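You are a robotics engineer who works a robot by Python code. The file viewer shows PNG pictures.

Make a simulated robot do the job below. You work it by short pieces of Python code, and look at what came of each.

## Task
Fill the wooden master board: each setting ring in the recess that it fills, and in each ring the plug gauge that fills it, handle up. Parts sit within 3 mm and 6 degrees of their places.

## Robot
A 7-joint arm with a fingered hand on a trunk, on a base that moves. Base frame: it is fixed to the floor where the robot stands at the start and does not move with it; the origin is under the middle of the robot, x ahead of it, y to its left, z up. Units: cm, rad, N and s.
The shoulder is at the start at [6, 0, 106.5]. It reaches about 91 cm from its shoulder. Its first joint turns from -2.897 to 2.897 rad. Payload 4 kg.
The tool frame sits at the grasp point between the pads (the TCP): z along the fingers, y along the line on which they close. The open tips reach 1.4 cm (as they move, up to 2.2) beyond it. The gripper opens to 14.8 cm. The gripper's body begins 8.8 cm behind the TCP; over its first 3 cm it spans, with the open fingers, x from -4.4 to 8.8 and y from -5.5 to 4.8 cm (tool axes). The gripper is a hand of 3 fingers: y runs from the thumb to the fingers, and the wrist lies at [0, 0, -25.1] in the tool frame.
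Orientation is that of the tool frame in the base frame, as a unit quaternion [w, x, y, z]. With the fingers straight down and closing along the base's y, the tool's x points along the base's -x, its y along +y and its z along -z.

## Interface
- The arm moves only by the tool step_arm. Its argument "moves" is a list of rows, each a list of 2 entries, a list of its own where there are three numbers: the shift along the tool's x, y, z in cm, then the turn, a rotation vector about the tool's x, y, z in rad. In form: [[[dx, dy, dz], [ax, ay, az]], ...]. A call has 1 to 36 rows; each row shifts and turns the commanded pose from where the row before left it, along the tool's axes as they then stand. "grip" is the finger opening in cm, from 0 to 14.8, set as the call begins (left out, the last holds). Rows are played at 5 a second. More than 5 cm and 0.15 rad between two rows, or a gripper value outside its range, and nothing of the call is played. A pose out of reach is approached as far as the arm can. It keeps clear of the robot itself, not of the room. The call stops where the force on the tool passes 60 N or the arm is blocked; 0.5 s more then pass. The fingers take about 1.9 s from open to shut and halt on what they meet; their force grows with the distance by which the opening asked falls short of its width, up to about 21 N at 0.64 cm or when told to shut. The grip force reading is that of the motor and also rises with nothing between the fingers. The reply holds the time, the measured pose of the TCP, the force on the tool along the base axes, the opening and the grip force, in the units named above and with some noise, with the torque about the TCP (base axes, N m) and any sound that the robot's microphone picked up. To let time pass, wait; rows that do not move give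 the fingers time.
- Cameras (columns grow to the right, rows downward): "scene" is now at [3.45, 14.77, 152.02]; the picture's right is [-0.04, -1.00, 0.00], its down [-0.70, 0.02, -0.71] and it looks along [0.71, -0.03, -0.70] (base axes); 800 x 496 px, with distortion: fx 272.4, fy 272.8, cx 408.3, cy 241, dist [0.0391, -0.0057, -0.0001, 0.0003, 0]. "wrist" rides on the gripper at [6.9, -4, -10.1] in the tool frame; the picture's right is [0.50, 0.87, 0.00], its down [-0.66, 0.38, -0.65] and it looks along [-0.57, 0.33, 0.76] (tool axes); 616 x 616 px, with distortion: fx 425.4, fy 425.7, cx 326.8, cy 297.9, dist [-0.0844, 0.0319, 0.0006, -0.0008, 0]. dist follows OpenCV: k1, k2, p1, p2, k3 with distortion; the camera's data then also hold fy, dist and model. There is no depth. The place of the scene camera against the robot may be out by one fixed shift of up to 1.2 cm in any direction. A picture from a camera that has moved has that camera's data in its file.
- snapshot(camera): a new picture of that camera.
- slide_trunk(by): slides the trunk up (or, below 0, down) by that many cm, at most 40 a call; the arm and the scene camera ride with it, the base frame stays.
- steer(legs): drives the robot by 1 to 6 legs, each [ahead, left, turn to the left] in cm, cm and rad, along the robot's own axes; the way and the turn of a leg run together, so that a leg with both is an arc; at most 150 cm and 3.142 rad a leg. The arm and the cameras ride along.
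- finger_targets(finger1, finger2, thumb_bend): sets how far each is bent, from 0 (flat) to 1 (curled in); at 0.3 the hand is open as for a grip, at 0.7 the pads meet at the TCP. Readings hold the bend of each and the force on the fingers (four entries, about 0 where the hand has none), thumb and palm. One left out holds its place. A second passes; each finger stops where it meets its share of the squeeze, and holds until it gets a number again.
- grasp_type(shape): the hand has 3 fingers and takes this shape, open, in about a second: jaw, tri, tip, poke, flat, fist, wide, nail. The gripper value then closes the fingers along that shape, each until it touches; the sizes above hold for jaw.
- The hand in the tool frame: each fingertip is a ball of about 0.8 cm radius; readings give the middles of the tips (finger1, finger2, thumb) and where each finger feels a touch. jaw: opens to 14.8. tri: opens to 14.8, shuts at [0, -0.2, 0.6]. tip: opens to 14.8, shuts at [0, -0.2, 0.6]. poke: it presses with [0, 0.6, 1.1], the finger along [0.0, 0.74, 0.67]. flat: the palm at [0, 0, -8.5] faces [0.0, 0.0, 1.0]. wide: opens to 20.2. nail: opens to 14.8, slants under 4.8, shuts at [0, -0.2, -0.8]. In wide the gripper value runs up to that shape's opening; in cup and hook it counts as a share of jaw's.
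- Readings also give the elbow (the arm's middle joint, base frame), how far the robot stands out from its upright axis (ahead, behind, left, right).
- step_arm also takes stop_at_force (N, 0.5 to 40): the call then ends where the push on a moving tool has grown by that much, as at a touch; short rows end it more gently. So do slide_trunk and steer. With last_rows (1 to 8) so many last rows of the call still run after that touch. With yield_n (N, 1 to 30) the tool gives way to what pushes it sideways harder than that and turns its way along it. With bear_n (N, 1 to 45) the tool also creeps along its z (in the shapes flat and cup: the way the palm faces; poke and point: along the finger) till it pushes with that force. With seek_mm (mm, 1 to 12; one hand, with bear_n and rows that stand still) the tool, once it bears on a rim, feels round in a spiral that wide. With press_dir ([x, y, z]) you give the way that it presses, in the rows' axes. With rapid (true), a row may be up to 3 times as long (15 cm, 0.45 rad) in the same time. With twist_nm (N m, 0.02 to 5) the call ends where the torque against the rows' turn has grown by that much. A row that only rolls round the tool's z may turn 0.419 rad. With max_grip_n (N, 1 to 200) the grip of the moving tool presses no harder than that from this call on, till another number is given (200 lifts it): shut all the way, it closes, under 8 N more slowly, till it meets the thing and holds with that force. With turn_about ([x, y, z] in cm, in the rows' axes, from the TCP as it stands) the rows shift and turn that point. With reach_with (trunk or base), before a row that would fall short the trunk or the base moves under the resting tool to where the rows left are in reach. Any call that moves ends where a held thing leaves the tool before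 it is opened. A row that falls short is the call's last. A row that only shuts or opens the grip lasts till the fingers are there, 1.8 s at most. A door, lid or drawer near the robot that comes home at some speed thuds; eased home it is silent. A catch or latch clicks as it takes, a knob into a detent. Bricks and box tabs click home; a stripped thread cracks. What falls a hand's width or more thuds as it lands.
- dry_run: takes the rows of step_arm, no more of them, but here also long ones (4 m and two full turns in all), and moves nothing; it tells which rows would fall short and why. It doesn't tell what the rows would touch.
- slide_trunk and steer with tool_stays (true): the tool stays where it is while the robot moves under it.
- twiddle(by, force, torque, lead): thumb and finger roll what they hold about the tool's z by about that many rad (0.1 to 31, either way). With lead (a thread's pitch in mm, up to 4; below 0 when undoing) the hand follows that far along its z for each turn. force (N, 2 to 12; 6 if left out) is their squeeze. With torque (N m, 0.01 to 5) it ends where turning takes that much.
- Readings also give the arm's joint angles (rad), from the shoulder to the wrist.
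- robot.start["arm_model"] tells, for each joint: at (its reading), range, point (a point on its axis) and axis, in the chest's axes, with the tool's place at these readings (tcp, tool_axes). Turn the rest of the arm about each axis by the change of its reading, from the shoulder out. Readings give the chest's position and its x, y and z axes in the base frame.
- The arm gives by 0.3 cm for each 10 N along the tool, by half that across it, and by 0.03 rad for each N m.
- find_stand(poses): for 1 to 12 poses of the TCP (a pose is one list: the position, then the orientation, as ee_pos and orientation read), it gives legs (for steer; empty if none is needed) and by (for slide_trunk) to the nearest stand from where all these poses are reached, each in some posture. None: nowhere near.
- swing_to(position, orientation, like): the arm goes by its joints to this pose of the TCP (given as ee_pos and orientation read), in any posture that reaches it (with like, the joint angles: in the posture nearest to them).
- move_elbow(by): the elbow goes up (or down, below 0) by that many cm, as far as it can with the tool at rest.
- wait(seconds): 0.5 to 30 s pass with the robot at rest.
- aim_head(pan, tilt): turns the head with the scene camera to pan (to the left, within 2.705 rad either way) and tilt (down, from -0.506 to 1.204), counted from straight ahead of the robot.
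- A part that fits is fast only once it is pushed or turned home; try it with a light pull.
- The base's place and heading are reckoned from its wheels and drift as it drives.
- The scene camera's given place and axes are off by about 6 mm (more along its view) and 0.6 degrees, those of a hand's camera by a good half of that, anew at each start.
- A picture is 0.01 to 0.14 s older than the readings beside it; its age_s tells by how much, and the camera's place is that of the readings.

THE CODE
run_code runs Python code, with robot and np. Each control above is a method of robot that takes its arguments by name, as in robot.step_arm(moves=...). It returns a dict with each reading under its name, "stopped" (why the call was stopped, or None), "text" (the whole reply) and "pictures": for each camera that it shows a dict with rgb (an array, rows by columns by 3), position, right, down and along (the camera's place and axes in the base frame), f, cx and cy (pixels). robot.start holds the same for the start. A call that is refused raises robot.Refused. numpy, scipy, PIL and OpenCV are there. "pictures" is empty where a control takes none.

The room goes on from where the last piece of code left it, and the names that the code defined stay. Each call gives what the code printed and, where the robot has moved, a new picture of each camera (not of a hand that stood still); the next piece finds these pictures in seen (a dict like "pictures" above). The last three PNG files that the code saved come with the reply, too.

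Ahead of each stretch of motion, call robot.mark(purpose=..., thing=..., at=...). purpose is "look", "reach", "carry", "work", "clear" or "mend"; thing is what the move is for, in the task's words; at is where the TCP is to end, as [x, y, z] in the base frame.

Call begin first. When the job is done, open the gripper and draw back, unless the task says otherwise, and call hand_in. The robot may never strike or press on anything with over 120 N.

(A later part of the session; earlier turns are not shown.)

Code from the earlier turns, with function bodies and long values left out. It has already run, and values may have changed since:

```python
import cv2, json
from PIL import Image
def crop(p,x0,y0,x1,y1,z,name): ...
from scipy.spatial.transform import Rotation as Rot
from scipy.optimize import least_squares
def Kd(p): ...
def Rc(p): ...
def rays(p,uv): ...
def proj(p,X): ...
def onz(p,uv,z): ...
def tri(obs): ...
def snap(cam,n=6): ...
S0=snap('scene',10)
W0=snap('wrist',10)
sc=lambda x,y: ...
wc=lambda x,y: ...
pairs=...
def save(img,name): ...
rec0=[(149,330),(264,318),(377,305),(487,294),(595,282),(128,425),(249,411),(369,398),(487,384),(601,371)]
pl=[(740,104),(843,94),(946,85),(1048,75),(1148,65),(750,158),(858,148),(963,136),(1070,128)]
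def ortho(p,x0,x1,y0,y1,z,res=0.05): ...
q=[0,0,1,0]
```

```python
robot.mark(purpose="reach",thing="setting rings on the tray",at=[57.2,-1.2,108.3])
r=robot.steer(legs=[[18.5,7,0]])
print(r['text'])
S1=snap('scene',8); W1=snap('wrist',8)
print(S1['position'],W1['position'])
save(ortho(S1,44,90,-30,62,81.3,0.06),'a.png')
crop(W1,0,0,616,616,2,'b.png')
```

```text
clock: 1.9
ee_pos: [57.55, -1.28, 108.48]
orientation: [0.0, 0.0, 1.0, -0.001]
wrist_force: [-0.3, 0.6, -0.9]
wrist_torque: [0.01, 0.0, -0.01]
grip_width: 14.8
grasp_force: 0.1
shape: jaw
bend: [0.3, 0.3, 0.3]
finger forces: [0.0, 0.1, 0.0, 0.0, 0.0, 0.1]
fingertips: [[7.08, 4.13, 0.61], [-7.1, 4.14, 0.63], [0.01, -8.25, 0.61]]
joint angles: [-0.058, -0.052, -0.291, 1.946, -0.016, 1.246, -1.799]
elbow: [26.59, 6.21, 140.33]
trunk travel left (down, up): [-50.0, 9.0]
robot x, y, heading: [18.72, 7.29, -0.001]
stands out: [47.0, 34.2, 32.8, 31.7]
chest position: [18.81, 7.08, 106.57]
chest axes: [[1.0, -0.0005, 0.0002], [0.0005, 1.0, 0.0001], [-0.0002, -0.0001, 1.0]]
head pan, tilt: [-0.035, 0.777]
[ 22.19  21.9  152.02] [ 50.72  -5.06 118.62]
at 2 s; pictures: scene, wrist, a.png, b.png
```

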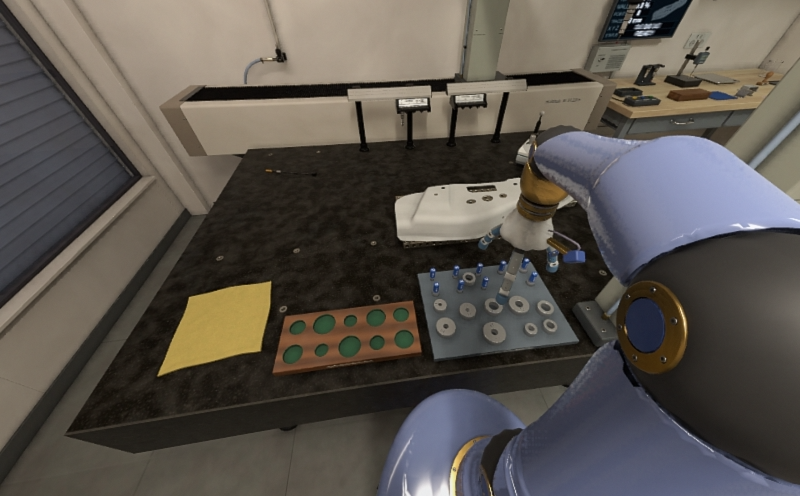

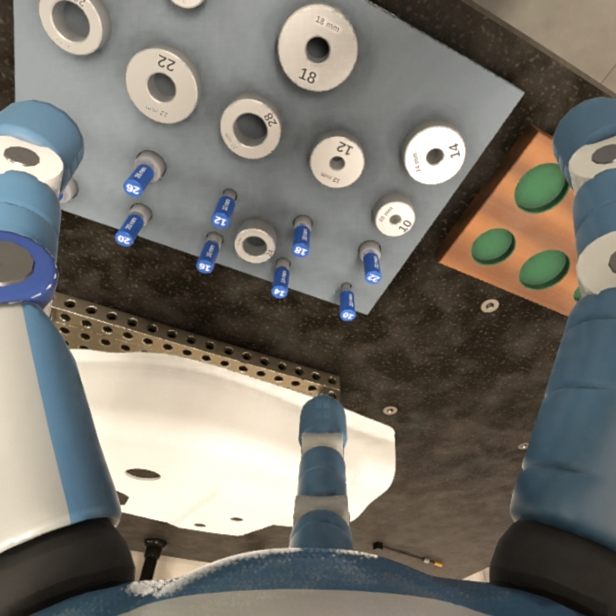

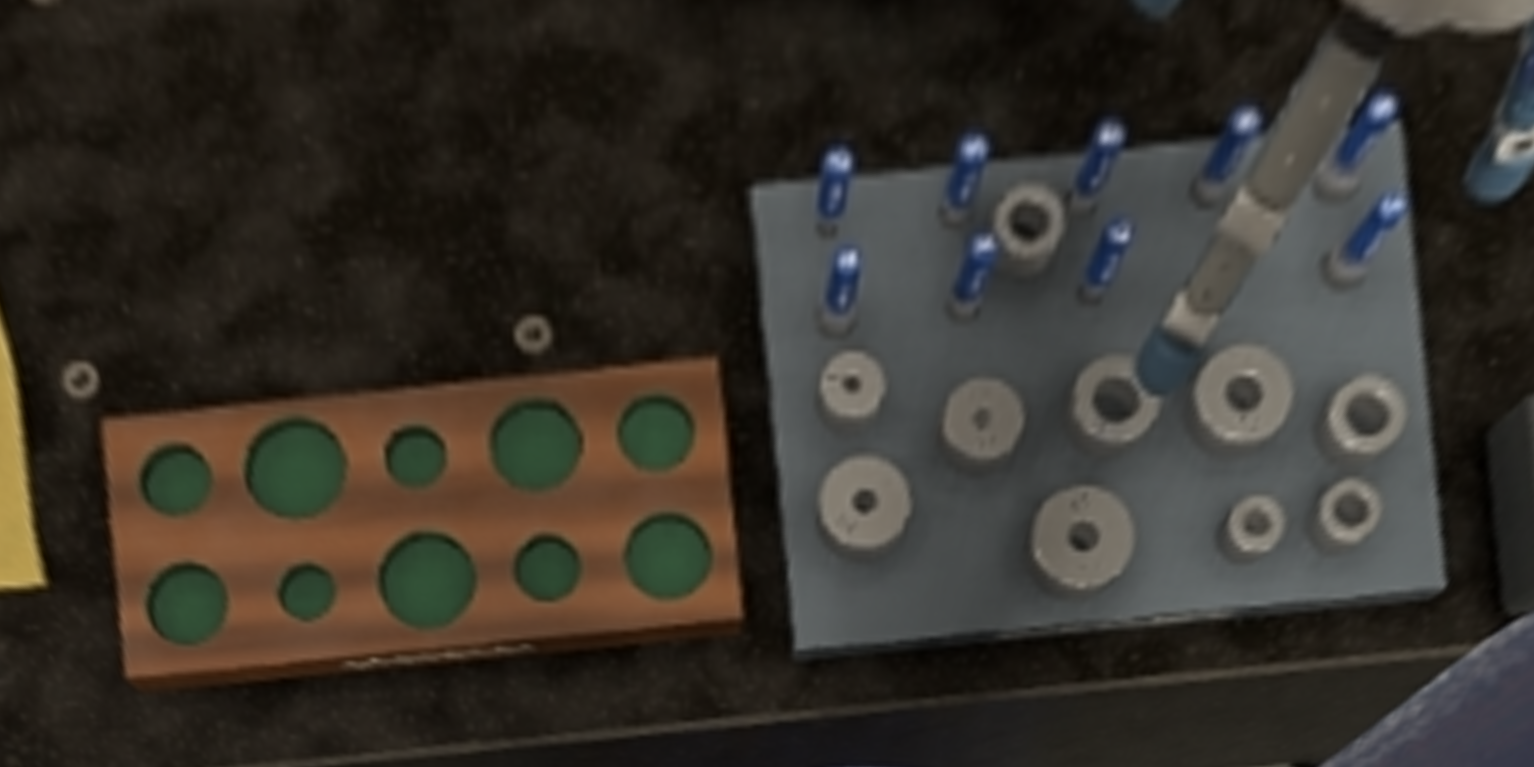

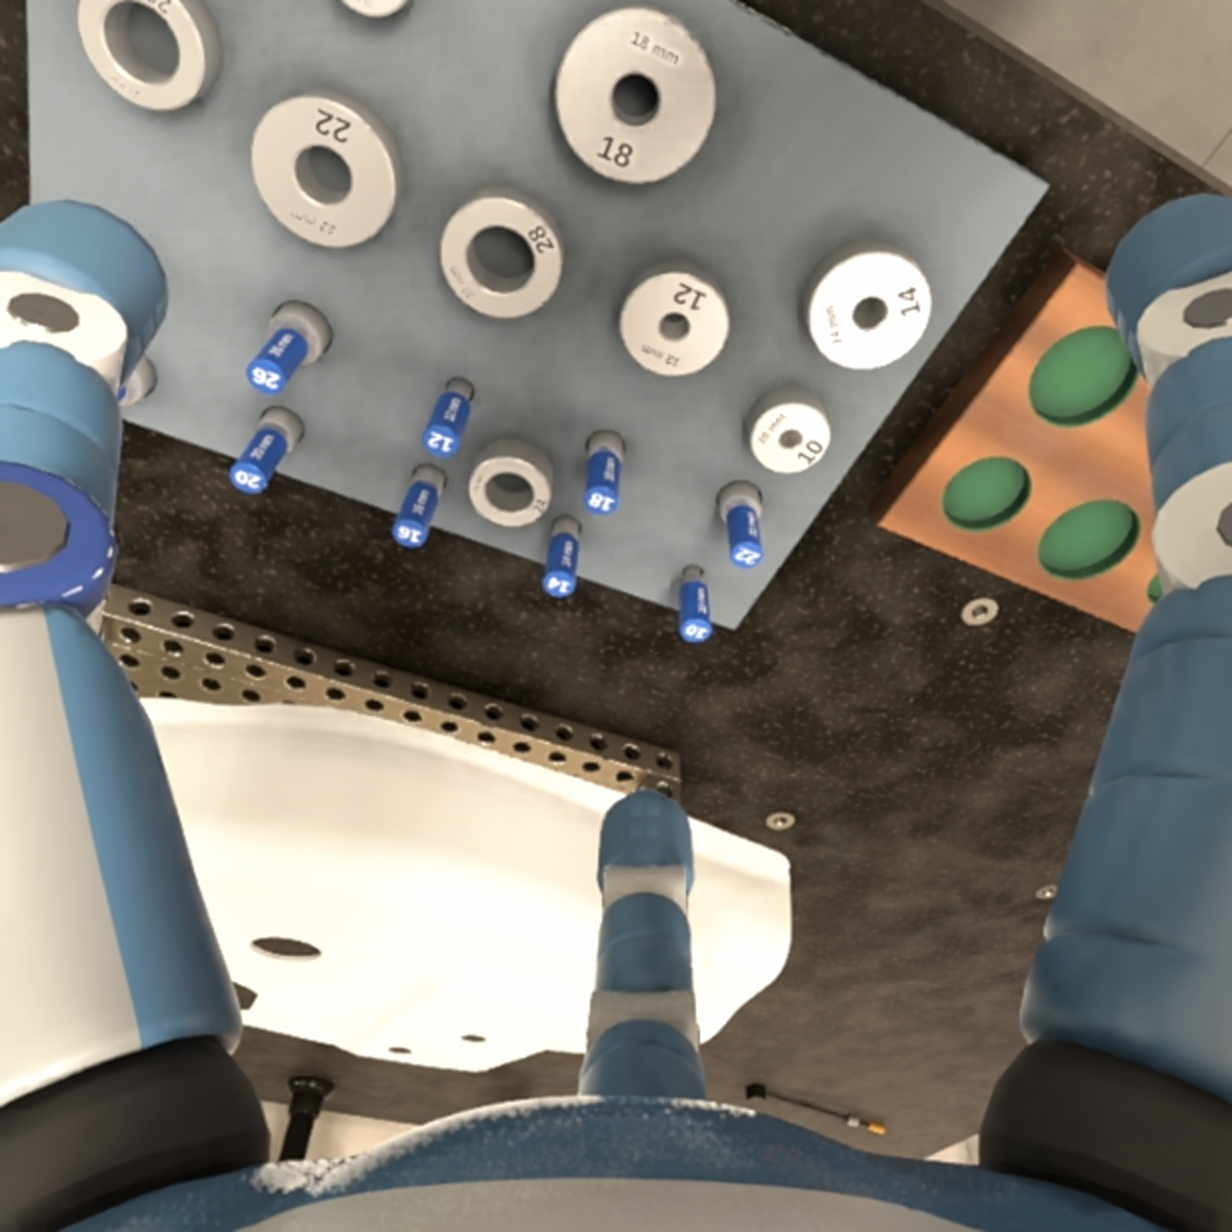

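```python
from scipy.ndimage import map_coordinates, gaussian_filter1d, gaussian_filter
def samp(F,uv): return map_coordinates(F,[uv[...,1],uv[...,0]],order=1,mode='nearest')
def feat(p,kind):
    im=np.asarray(p['rgb'],np.float32)
    if kind=='wood': return im[...,0]-im[...,1]*1.0
    if kind=='red': return im[...,0]
    if kind=='blue': return im[...,2]-im[...,0]
    return im.mean(2)
def edges(p,c,r,kind,sign,w=0.3,n=72,minG=4):
    F=feat(p,kind); c=np.asarray(c,float)
    a=np.arange(n)*2*np.pi/n; rr=np.linspace(r-w,r+w,61)
    X=c+np.stack([np.cos(a)[:,None]*rr,np.sin(a)[:,None]*rr,np.zeros((n,61))],-1)
    uv=proj(p,X.reshape(-1,3)).reshape(n,61,2)
    I=samp(F,uv); pl=np.linalg.norm(uv[:,1]-uv[:,0],axis=1)
    out=[];H,W=F.shape
    for i in range(n):
        if uv[i].min()<1 or uv[i,:,0].max()>W-2 or uv[i,:,1].max()>H-2: continue
        g=gaussian_filter1d(I[i],max(0.6/pl[i],1),order=1,mode='nearest')/pl[i]
        g=g*sign if sign else np.abs(g)
        j=np.argmax(g)
        if j<2 or j>58 or g[j]<minG: continue
        d=0.5*(g[j-1]-g[j+1])/(g[j-1]-2*g[j]+g[j+1]-1e-9)
        out.append(uv[i,j]+d*(uv[i,j+1]-uv[i,j-1])/2)
    return np.array(out).reshape(-1,2)
def cfit(p,uv,z,c0,r0,fixr=False,tol=0.08):
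    P=onz(p,uv,z)[:,:2]
    f=lambda v:np.linalg.norm(P-v[:2],axis=1)-(r0 if fixr else v[2])
    v=np.r_[c0[:2],r0]
    for sc_ in (0.1,0.03): v=least_squares(f,v,loss='cauchy',f_scale=sc_).x
    e=f(v); ok=np.abs(e)<tol
    return v,ok,np.sqrt(np.mean(e[ok]**2)) if ok.any() else 9
def circle(p,c,r,kind,sign,ws=(0.6,0.3,0.2),fixr=False,**k):
    c=np.array(c,float)
    for w in ws:
        uv=edges(p,c,r,kind,sign,min(w,r*0.8),**k)
        if len(uv)<12: return None
        v,ok,e=cfit(p,uv,c[2],c,r,fixr); c[:2]=v[:2]; r=r if fixr else v[2]
    return dict(c=c,r=r,uv=uv[ok],e=e,n=int(ok.sum()))
o2w=lambda u,v:(90-v*0.06,62-u*0.06)
recpx={'F1':(175,479,71),'F2':(296,468,100),'F3':(415,456,61),'F4':(535,445,92),'F5':(656,433,76),'N1':(187,603,81),'N2':(306,591,56),'N3':(427,580,96),'N4':(547,568,65),'N5':(668,556,86)}
for k,(u,v,d) in recpx.items():
    for nm,p in (('S1',S1),('S0',S0)):
        f=circle(p,[*o2w(u,v),81.3],d*0.03,'wood',1)
        print(k,nm,f['c'],round(2*f['r'],2),f['n'],round(f['e'],3))
rw1={26:(143,42),22:(323,175),28:(500,258),18:(635,98),12:(674,326),14:(869,313),10:(790,439),24:(509,489)}
rw0={k:pairs[str(k)][1] for k in (18,14,12,10,28,22,26,16,24)}; rw0[20]=(261,290)
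od0={16:3.3,20:3.6,10:3.9,24:4.2,26:4.5,12:4.8,28:5.1,14:5.4,22:5.7,18:6.0}
for k in od0:
    o=[(W0,wc(*rw0[k]))]
    if k in rw1:
        o.append((W1,np.array(rw1[k])/2-0.25)); print(k,'tri',*tri(o))
    for p,uv in o:
        c=onz(p,uv,82)[0]
        f=circle(p,c,od0[k]/2,'red',-1,ws=(0.3,0.2)); g=circle(p,c,k/20,'red',1,ws=(0.3,0.2))
        print('  ',k,f['c'],round(2*f['r'],2),f['n'],round(f['e'],3),'|',g['c'],round(2*g['r'],2),g['n'])
```

```text
F1 S1 [61.22 51.52 81.3 ] 4.3 72 0.006
F1 S0 [60.93 51.54 81.3 ] 4.23 72 0.005
F2 S1 [61.94 44.31 81.3 ] 6.05 72 0.005
F2 S0 [61.64 44.33 81.3 ] 5.99 72 0.005
F3 S1 [62.64 37.09 81.3 ] 3.63 72 0.005
F3 S0 [62.38 37.15 81.3 ] 3.6 72 0.005
F4 S1 [63.36 29.9  81.3 ] 5.46 72 0.005
F4 S0 [63.09 29.95 81.3 ] 5.45 72 0.004
F5 S1 [64.09 22.67 81.3 ] 4.55 72 0.005
F5 S0 [63.86 22.75 81.3 ] 4.54 72 0.004
N1 S1 [53.83 50.83 81.3 ] 4.9 72 0.007
N1 S0 [53.52 50.84 81.3 ] 4.88 72 0.005
N2 S1 [54.56 43.62 81.3 ] 3.38 72 0.005
N2 S0 [54.27 43.65 81.3 ] 3.36 72 0.004
N3 S1 [55.24 36.39 81.3 ] 5.82 72 0.006
N3 S0 [54.95 36.45 81.3 ] 5.75 72 0.005
N4 S1 [55.96 29.16 81.3 ] 3.97 72 0.006
N4 S0 [55.68 29.25 81.3 ] 3.9 72 0.004
N5 S1 [56.66 21.94 81.3 ] 5.18 72 0.006
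N5 S0 [56.42 22.04 81.3 ] 5.14 72 0.005
   16 [ 57.34 -12.79  82.  ] 3.29 72 0.017 | [ 57.34 -12.83  82.  ] 1.65 64
   20 [ 58.14 -18.4   82.  ] 3.61 72 0.026 | [ 58.14 -18.41  82.  ] 2.03 70
10 tri [66.03 11.6  81.64] [np.float64(0.03615737493064774), np.float64(0.03615737493062822)]
   10 [65.69 11.32 82.  ] 3.93 71 0.035 | [65.69 11.29 82.  ] 0.92 72
   10 [65.85 11.47 82.  ] 3.91 72 0.019 | [65.86 11.47 82.  ] 1.06 72
24 tri [75.63  0.75 81.82] [np.float64(0.035878699180102745), np.float64(0.03587869918011421)]
   24 [75.43  0.72 82.  ] 4.22 70 0.037 | [75.42  0.71 82.  ] 2.38 70
   24 [75.7   0.76 82.  ] 4.24 72 0.029 | [75.71  0.77 82.  ] 2.47 72
26 tri [ 63.85 -19.5   81.97] [np.float64(0.08553656052668303), np.float64(0.08553656052667853)]
   26 [ 63.84 -19.43  82.  ] 4.53 72 0.024 | [ 63.84 -19.46  82.  ] 2.62 72
   26 [ 63.92 -19.61  82.  ] 4.54 48 0.012 | [ 63.93 -19.61  82.  ] 2.71 58
12 tri [63.84  3.59 81.77] [np.float64(0.010347015580386296), np.float64(0.010347015580386778)]
   12 [63.61  3.5  82.  ] 4.84 72 0.024 | [63.64  3.5  82.  ] 1.17 71
   12 [63.74  3.54 82.  ] 4.83 70 0.016 | [63.78  3.56 82.  ] 1.34 72
28 tri [64.89 -4.42 81.77] [np.float64(0.06822691878277509), np.float64(0.06822691878277347)]
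   28 [64.77 -4.43 82.  ] 5.13 72 0.025 | [64.77 -4.43 82.  ] 2.82 71
   28 [64.88 -4.44 82.  ] 5.16 72 0.014 | [64.9  -4.45 82.  ] 2.9 72
14 tri [58.86 10.8  81.78] [np.float64(0.03919577826878379), np.float64(0.03919577826879654)]
   14 [58.7  10.62 82.  ] 5.45 72 0.025 | [58.72 10.62 82.  ] 1.36 72
   14 [58.78 10.75 82.  ] 5.46 72 0.017 | [58.79 10.76 82.  ] 1.49 72
22 tri [ 65.22 -12.12  81.91] [np.float64(0.09193104366851726), np.float64(0.09193104366851687)]
   22 [ 65.11 -12.08  82.  ] 5.78 72 0.019 | [ 65.13 -12.06  82.  ] 2.22 70
   22 [ 65.22 -12.18  82.  ] 5.79 72 0.011 | [ 65.23 -12.19  82.  ] 2.28 72
18 tri [56.55 -2.48 81.94] [np.float64(0.017703768606534276), np.float64(0.017703768606533835)]
   18 [56.56 -2.45 82.  ] 6.05 72 0.024 | [56.58 -2.45 82.  ] 1.85 72
   18 [56.59 -2.47 82.  ] 6.1 66 0.016 | [56.61 -2.48 82.  ] 1.86 72
at 2 s; pictures: none, as the robot has not moved
```

```python
np.set_printoptions(precision=4,suppress=True,linewidth=160)
for i in range(4):
    p=robot.snapshot(camera='wrist')['pictures']['wrist']; print(p['position'],p['right'],p['along'],p['age_s'])
print(r['pictures']['wrist']['position'] if r['pictures'] else None, seen['wrist']['position'])
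print(W0['position'],W0['right'],W0['along'])
print(r['ee_pos'],r['orientation'])
im=W1['rgb'].copy(); im=cv2.resize(im,None,fx=2,fy=2,interpolation=cv2.INTER_CUBIC)
R0=np.diag([-1.,1,-1])
tp=np.array(r['fingertips'])
for t in tp:
    X=W1['position']+R0@(t-np.array([6.88,-4.03,-10.17]))
    v=X-W1['position']; v/=np.linalg.norm(v); a=np.cross(v,[0,0,1]); a/=np.linalg.norm(a); b=np.cross(v,a)
    th=np.linspace(0,6.283,40)
    for u in proj(W1,X+0.8*(np.outer(np.cos(th),a)+np.outer(np.sin(th),b))): cv2.circle(im,(int(u[0]*2+.5),int(u[1]*2+.5)),1,(255,0,0),-1)
save(im,'a.png')
```

```text
[ 50.72  -5.06 118.62] [-0.501   0.8655  0.0006] [ 0.5657  0.3279 -0.7566] 0.105
[ 50.72  -5.06 118.62] [-0.501   0.8655  0.0006] [ 0.5657  0.3279 -0.7566] 0.105
[ 50.72  -5.06 118.62] [-0.501   0.8655  0.0006] [ 0.5657  0.3279 -0.7566] 0.105
[ 50.72  -5.06 118.62] [-0.501   0.8655  0.0006] [ 0.5657  0.3279 -0.7566] 0.105
None [ 50.72  -5.06 118.62]
[ 31.85 -12.25 118.43] [-0.5001  0.8659  0.0001] [ 0.5649  0.3263 -0.758 ]
[57.55, -1.28, 108.48] [0.0, 0.0, 1.0, -0.001]
at 2 s; pictures: a.png
```

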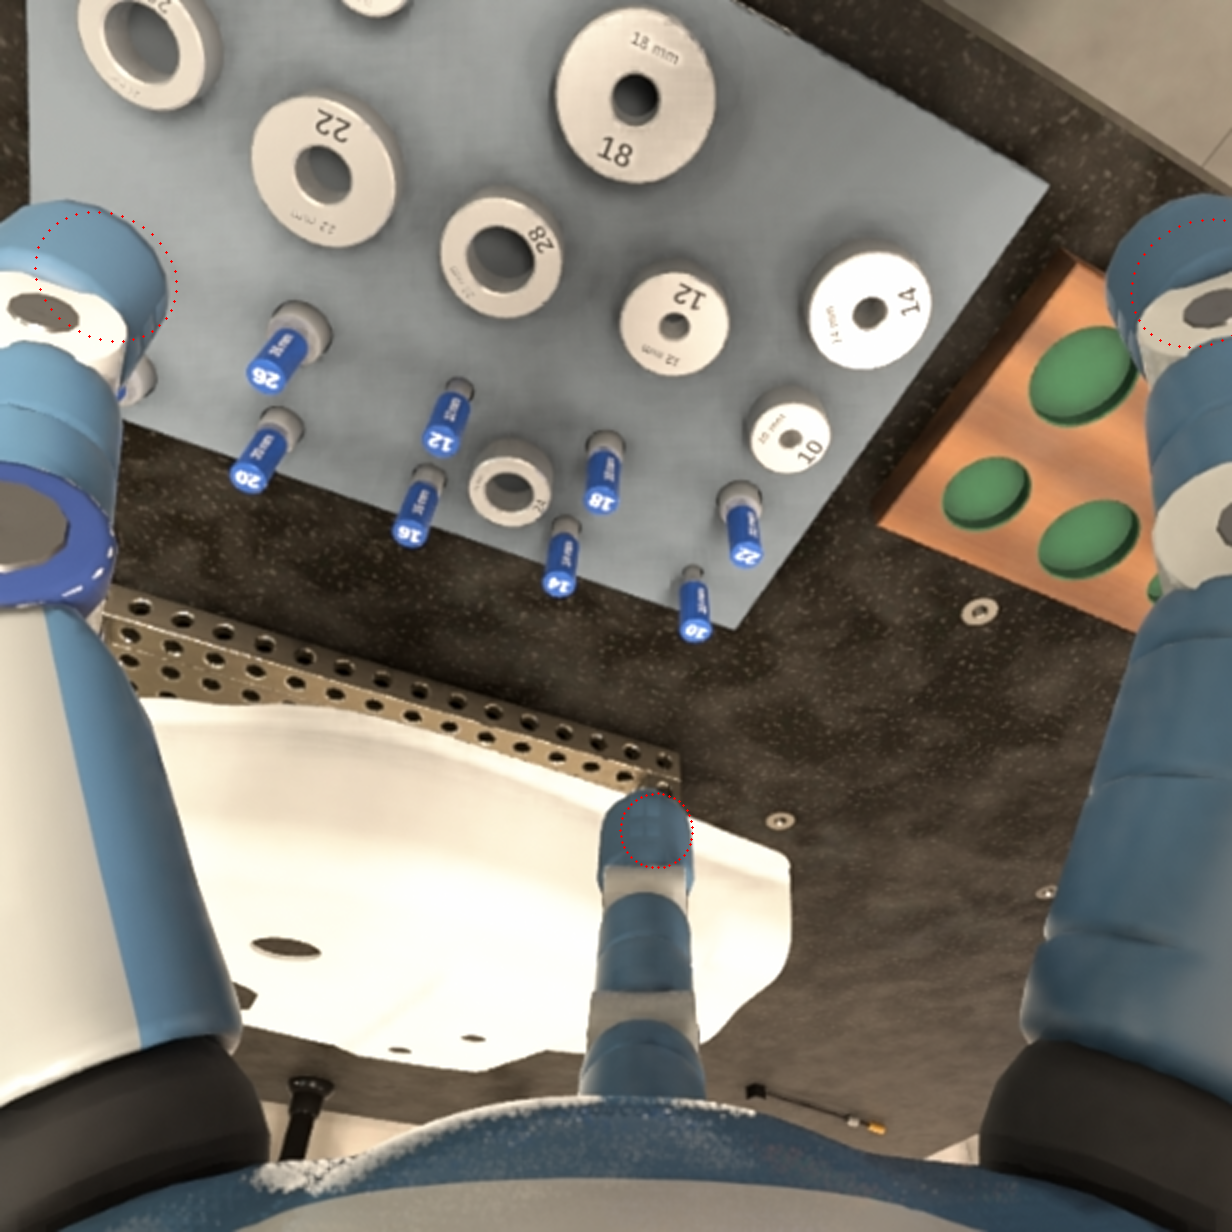

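```python
np.set_printoptions(precision=2,suppress=True,linewidth=160)
RD=np.diag([-1.,1,-1])
RM=RD.T@Rc(W0); TM=np.array([6.90,-4.0,-10.12])
def toolpose(p):
    R=Rc(p)@RM.T; return p['position']-R@TM,R
def now(): return toolpose(robot.snapshot(camera='wrist')['pictures']['wrist'])
def Ryaw(y): return Rot.from_rotvec([0,0,y]).as_matrix()@RD
def yawof(R):
    M=R@RD.T; return np.arctan2(M[1,0],M[0,0])
def tiltof(R): return R[:2,2]
LOG=[]
def rows_from(poses):
    rows=[]
    for (p0,R0_),(p1,R1) in zip(poses[:-1],poses[1:]):
        rows.append([(R0_.T@(p1-p0)).tolist(),Rot.from_matrix(R0_.T@R1).as_rotvec().tolist()])
    return rows
def smoothpath(pts,rad=4.0):
    pts=[np.array(p,float) for p in pts]; out=[pts[0]]
    for i in range(1,len(pts)-1):
        a,b,c=pts[i-1],pts[i],pts[i+1]
        la,lc=np.linalg.norm(a-b),np.linalg.norm(c-b)
        if la<1e-6 or lc<1e-6: continue
        ra=min(rad,la*(0.5 if i>1 else 0.6)); rc=min(rad,lc*(0.5 if i<len(pts)-2 else 0.6))
        A=b+(a-b)/la*ra; C=b+(c-b)/lc*rc
        for t in np.linspace(0,1,12): out.append((1-t)**2*A+2*t*(1-t)*b+t*t*C)
    out.append(pts[-1]); return np.array(out)
def plan(pts,yaw=None,v=4.2,rad=4.0,turn=(0.0,1.0),start=None,R1=None,acc=1.3):
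    p0,R0_=start or now()
    P=smoothpath([p0]+list(pts),rad); s=np.r_[0,np.cumsum(np.linalg.norm(np.diff(P,axis=0),axis=1))]; L=s[-1]
    if R1 is None: R1=Ryaw(yaw if yaw is not None else yawof(R0_))
    rv=Rot.from_matrix(R0_.T@R1).as_rotvec()
    for n in range(1,37):
        st=np.minimum(v,acc*np.minimum(np.arange(1,n+1),np.arange(n,0,-1))*1.0-0.3*acc)
        if st.sum()<L: continue
        u=np.r_[0,np.cumsum(st)]/st.sum()
        # the turn is spread evenly over the rows of its stretch
        i0=np.interp(turn[0],u,np.arange(n+1)); i1=np.interp(turn[1],u,np.arange(n+1))
        w=np.clip((np.arange(n+1)-i0)/max(i1-i0,1e-6),0,1)
        if np.max(np.diff(w))*np.linalg.norm(rv)<=0.145: break
    else: raise Exception('too long')
    poses=[(np.array([np.interp(x*L,s,P[:,k]) for k in range(3)]),R0_@Rot.from_rotvec(rv*ww).as_matrix()) for x,ww in zip(u,w)]
    return poses
def brief(r):
    p,R=now(); LOG.append((r,p,R))
    print('t',r['clock'],'stop',r['stopped'],'| tcp',p,'ee',r['ee_pos'],'yaw %.3f'%yawof(R),'tilt',np.round(tiltof(R)*1000,1),'| F',r['wrist_force'],'grip',r['grip_width'],r['grasp_force'])
def go(pts,yaw=None,grip=None,v=4.2,rad=4.0,turn=(0,1),R1=None,acc=1.3,extra=0,**kw):
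    rows=rows_from(plan(pts,yaw,v,rad,turn,R1=R1,acc=acc))+[[[0,0,0],[0,0,0]]]*extra
    if grip is not None: kw['grip']=grip
    r=robot.step_arm(moves=rows,**kw); brief(r); return r
print(now())
robot.mark(purpose="reach",thing="setting ring 18",at=[56.6,-2.5,89])
r=go([[56.6,-2.5,89]],yaw=0,grip=7.4)
print(r['text'])
W2=snap('wrist',6); S2=snap('scene',6)
crop(W2,0,0,616,616,2,'b.png'); crop(S2,400,200,620,380,5,'a.png')
```

```text
(array([ 57.63,  -1.04, 108.52]), array([[-1., -0.,  0.],
       [-0.,  1.,  0.],
       [-0.,  0., -1.]]))
t 3.9 stop None | tcp [56.52 -2.74 88.84] ee [56.34, -2.7, 88.67] yaw -0.001 tilt [0.3 1.8] | F [0.0, -0.2, -0.1] grip 7.33 0.0
clock: 3.9
ee_pos: [56.34, -2.7, 88.67]
orientation: [-0.001, 0.0, 1.0, -0.001]
wrist_force: [0.0, -0.2, -0.1]
wrist_torque: [-0.04, 0.0, -0.03]
grip_width: 7.33
grasp_force: 0.0
shape: jaw
bend: [0.5, 0.5, 0.5]
finger forces: [0.1, 0.1, 0.0, 0.0, 0.0, 0.0]
fingertips: [[3.8, 2.19, 0.63], [-3.75, 2.22, 0.65], [0.04, -4.44, 0.5]]
joint angles: [0.033, 0.253, -0.291, 2.29, 0.126, 0.614, -1.99]
elbow: [36.4, 5.89, 138.17]
joints allow a turn about the tool's z of: [5.934, -2.269]
trunk travel left (down, up): [-50.0, 9.0]
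robot x, y, heading: [18.69, 7.28, -0.001]
stands out: [44.7, 34.2, 32.9, 31.7]
chest position: [18.8, 7.09, 106.57]
chest axes: [[1.0, -0.0005, 0.0], [0.0005, 1.0, 0.0], [0.0, 0.0, 1.0]]
head pan, tilt: [-0.035, 0.777]
at 4 s; pictures: scene, wrist, b.png, a.png
```

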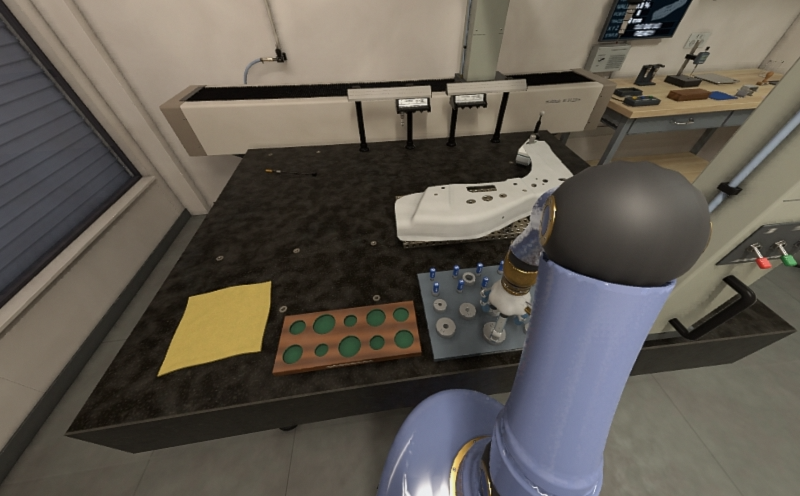

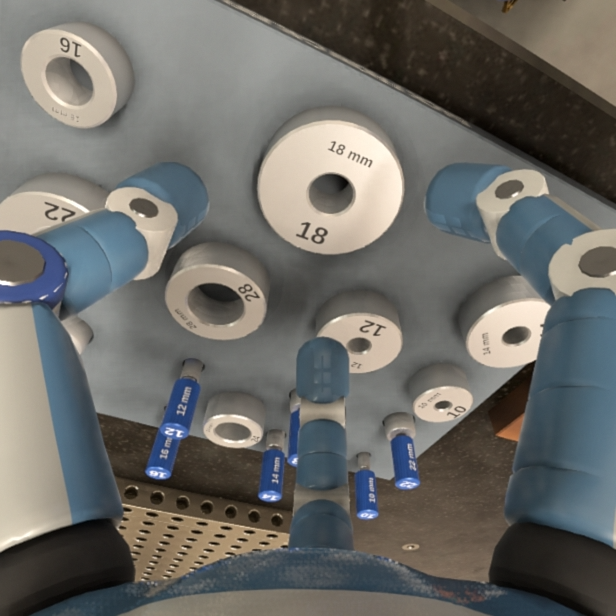

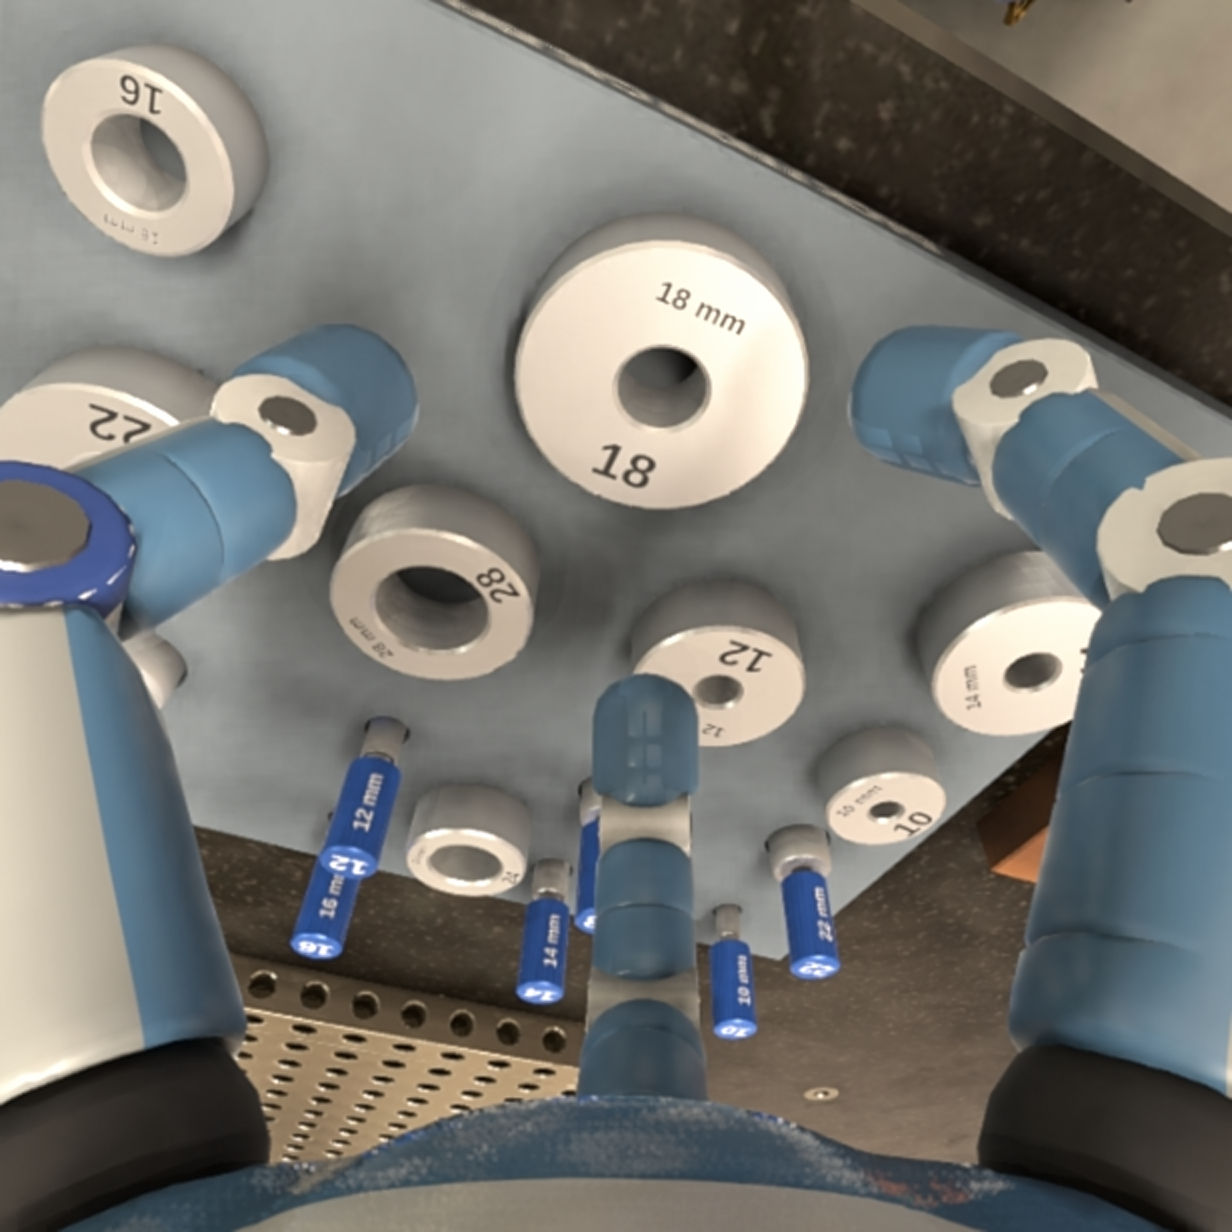

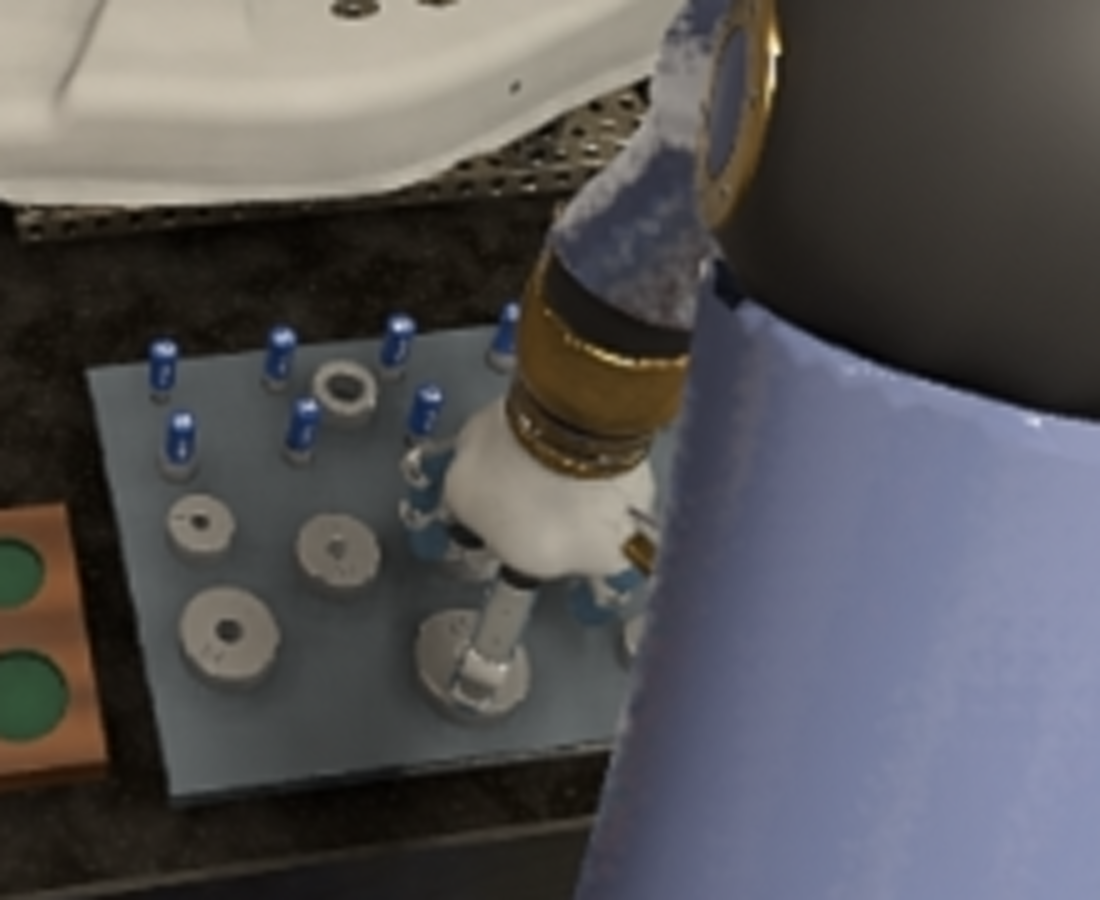

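```python
def camtool(p):
    q=dict(p); q['position']=TM.copy(); q['right'],q['down'],q['along']=RM.T; return q
def onplane(p,uv,n,d):
    r_=rays(p,uv); t=(d-p['position']@n)/(r_@n); return p['position']+r_*t[:,None]
CT=camtool(W2)
for hw in (0.9,1.1):
    print('hw',hw)
    print(' thumb open',onplane(CT,np.array([(43,312),(5,525)])/2,np.array([1.,0,0]),hw).tolist())
    print(' thumb 7.3',onplane(CT,np.array([(288,415),(22,522),(22,463),(133,545),(215,410),(355,440)])/2,np.array([1.,0,0]),hw).round(2).tolist())
    n=np.array([0.5,-0.866,0]); P=onplane(CT,np.array([(1018,378),(1222,521)])/2,n,hw); print(' f1 7.3',np.c_[P@[0.866,0.5,0],P[:,2]].round(2).tolist())
# plug tops
pt0={24:(114,650),28:(104,740),26:(320,712),20:(298,795),12:(514,768),16:(481,845),18:(696,819),14:(651,889),22:(866,866)}
pt1={26:(265,378),20:(247,478),12:(441,440),16:(409,534),18:(601,501),14:(559,584),22:(745,554),10:(695,631)}
pt2={12:(348,863),16:(316,945),14:(540,992),22:(814,966),10:(735,1029)}
for k in range(10,30,2):
    o=[]
    if k in pt0:o.append((W0,wc(*pt0[k])))
    if k in pt1:o.append((W1,np.array(pt1[k])/2-.25))
    if k in pt2:o.append((W2,np.array(pt2[k])/2-.25))
    if len(o)>1:
        X,e=tri(o); print(k,X,np.round(e,2))
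    else: print(k,onz(*o[0],85.2))
rw2={16:(138,163),18:(662,387),28:(433,608),12:(718,690),14:(1032,671),10:(886,811),24:(466,864)}
for k in rw2:
    o=[(W0,wc(*rw0[k])),(W2,np.array(rw2[k])/2-.25)]
    if k in rw1:o.append((W1,np.array(rw1[k])/2-.25))
    X,e=tri(o); print('ring',k,X,np.round(e,2))
print('trayNL',*tri([(W0,wc(1192,497)),(W1,(1049/2,186/2))]))
print('trayFL',*tri([(W2,(780/2,958/2)),(W1,(735/2,629/2))]))
print('boardFR',*tri([(W0,wc(1029,801)),(W1,(879/2,524/2)),(W2,(993/2,870/2))]))
print('screw',*tri([(W0,wc(1164,868)),(W1,(980/2,611/2))]))
```

```text
hw 0.9
 thumb open [[0.9000000000000004, -7.833122242613982, -1.80012786726496], [0.9000000000000004, -6.611255535357095, -4.715061194858861]]
 thumb 7.3 [[0.9, -5.26, -1.71], [0.9, -6.53, -4.62], [0.9, -6.87, -3.98], [0.9, -5.73, -4.41], [0.9, -5.9, -2.17], [0.9, -4.5, -1.63]]
 f1 7.3 [[5.47, -1.0], [6.15, -4.34]]
hw 1.1
 thumb open [[1.0999999999999996, -7.705351501193516, -2.0774569383561268], [1.1000000000000005, -6.524213684178526, -4.895225821696899]]
 thumb 7.3 [[1.1, -5.22, -1.99], [1.1, -6.45, -4.8], [1.1, -6.78, -4.18], [1.1, -5.67, -4.6], [1.1, -5.83, -2.43], [1.1, -4.48, -1.91]]
 f1 7.3 [[5.42, -1.3], [6.08, -4.54]]
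10 [76.16 12.11 85.98] [0.06 0.06]
12 [71.88 -3.67 85.91] [0.3  0.12 0.22]
14 [76.79  4.49 85.79] [0.35 0.15 0.23]
16 [77.59 -3.12 85.77] [0.32 0.14 0.21]
18 [72.11  4.4  84.71] [0. 0.]
20 [ 79.19 -10.85  84.8 ] [0.1 0.1]
22 [70.62 11.67 85.73] [0.31 0.07 0.24]
24 [[ 73.65 -19.06  85.2 ]]
26 [ 73.53 -11.38  84.83] [0.08 0.08]
28 [[ 79.2  -18.56  85.2 ]]
ring 16 [ 57.26 -12.86  82.53] [0.25 0.25]
ring 18 [56.61 -2.46 82.16] [0.18 0.28 0.11]
ring 28 [64.58 -4.49 82.59] [0.34 0.32 0.03]
ring 12 [63.51  3.38 82.64] [0.33 0.3  0.03]
ring 14 [58.62 10.47 82.64] [0.33 0.3  0.04]
ring 10 [65.49 11.08 82.78] [0.38 0.31 0.07]
ring 24 [74.63  0.46 83.12] [0.37 0.26 0.12]
trayNL [50.66 14.72 79.9 ] [np.float64(0.09910557530169627), np.float64(0.09910557530169714)]
trayFL [78.69 16.72 81.07] [np.float64(0.10540215343135542), np.float64(0.10540215343132381)]
boardFR [67.95 19.07 81.29] [np.float64(0.4165035490880654), np.float64(0.08426934221920482), np.float64(0.34205190949399705)]
screw [71.61 31.37 77.98] [np.float64(0.15582271888377203), np.float64(0.15582271888377758)]
at 4 s; pictures: none, as the robot has not moved
```

```python
crop(W2,245,95,415,265,7,'a.png'); crop(W2,140,330,440,530,5,'b.png')
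```

```text
at 4 s; pictures: a.png, b.png
```

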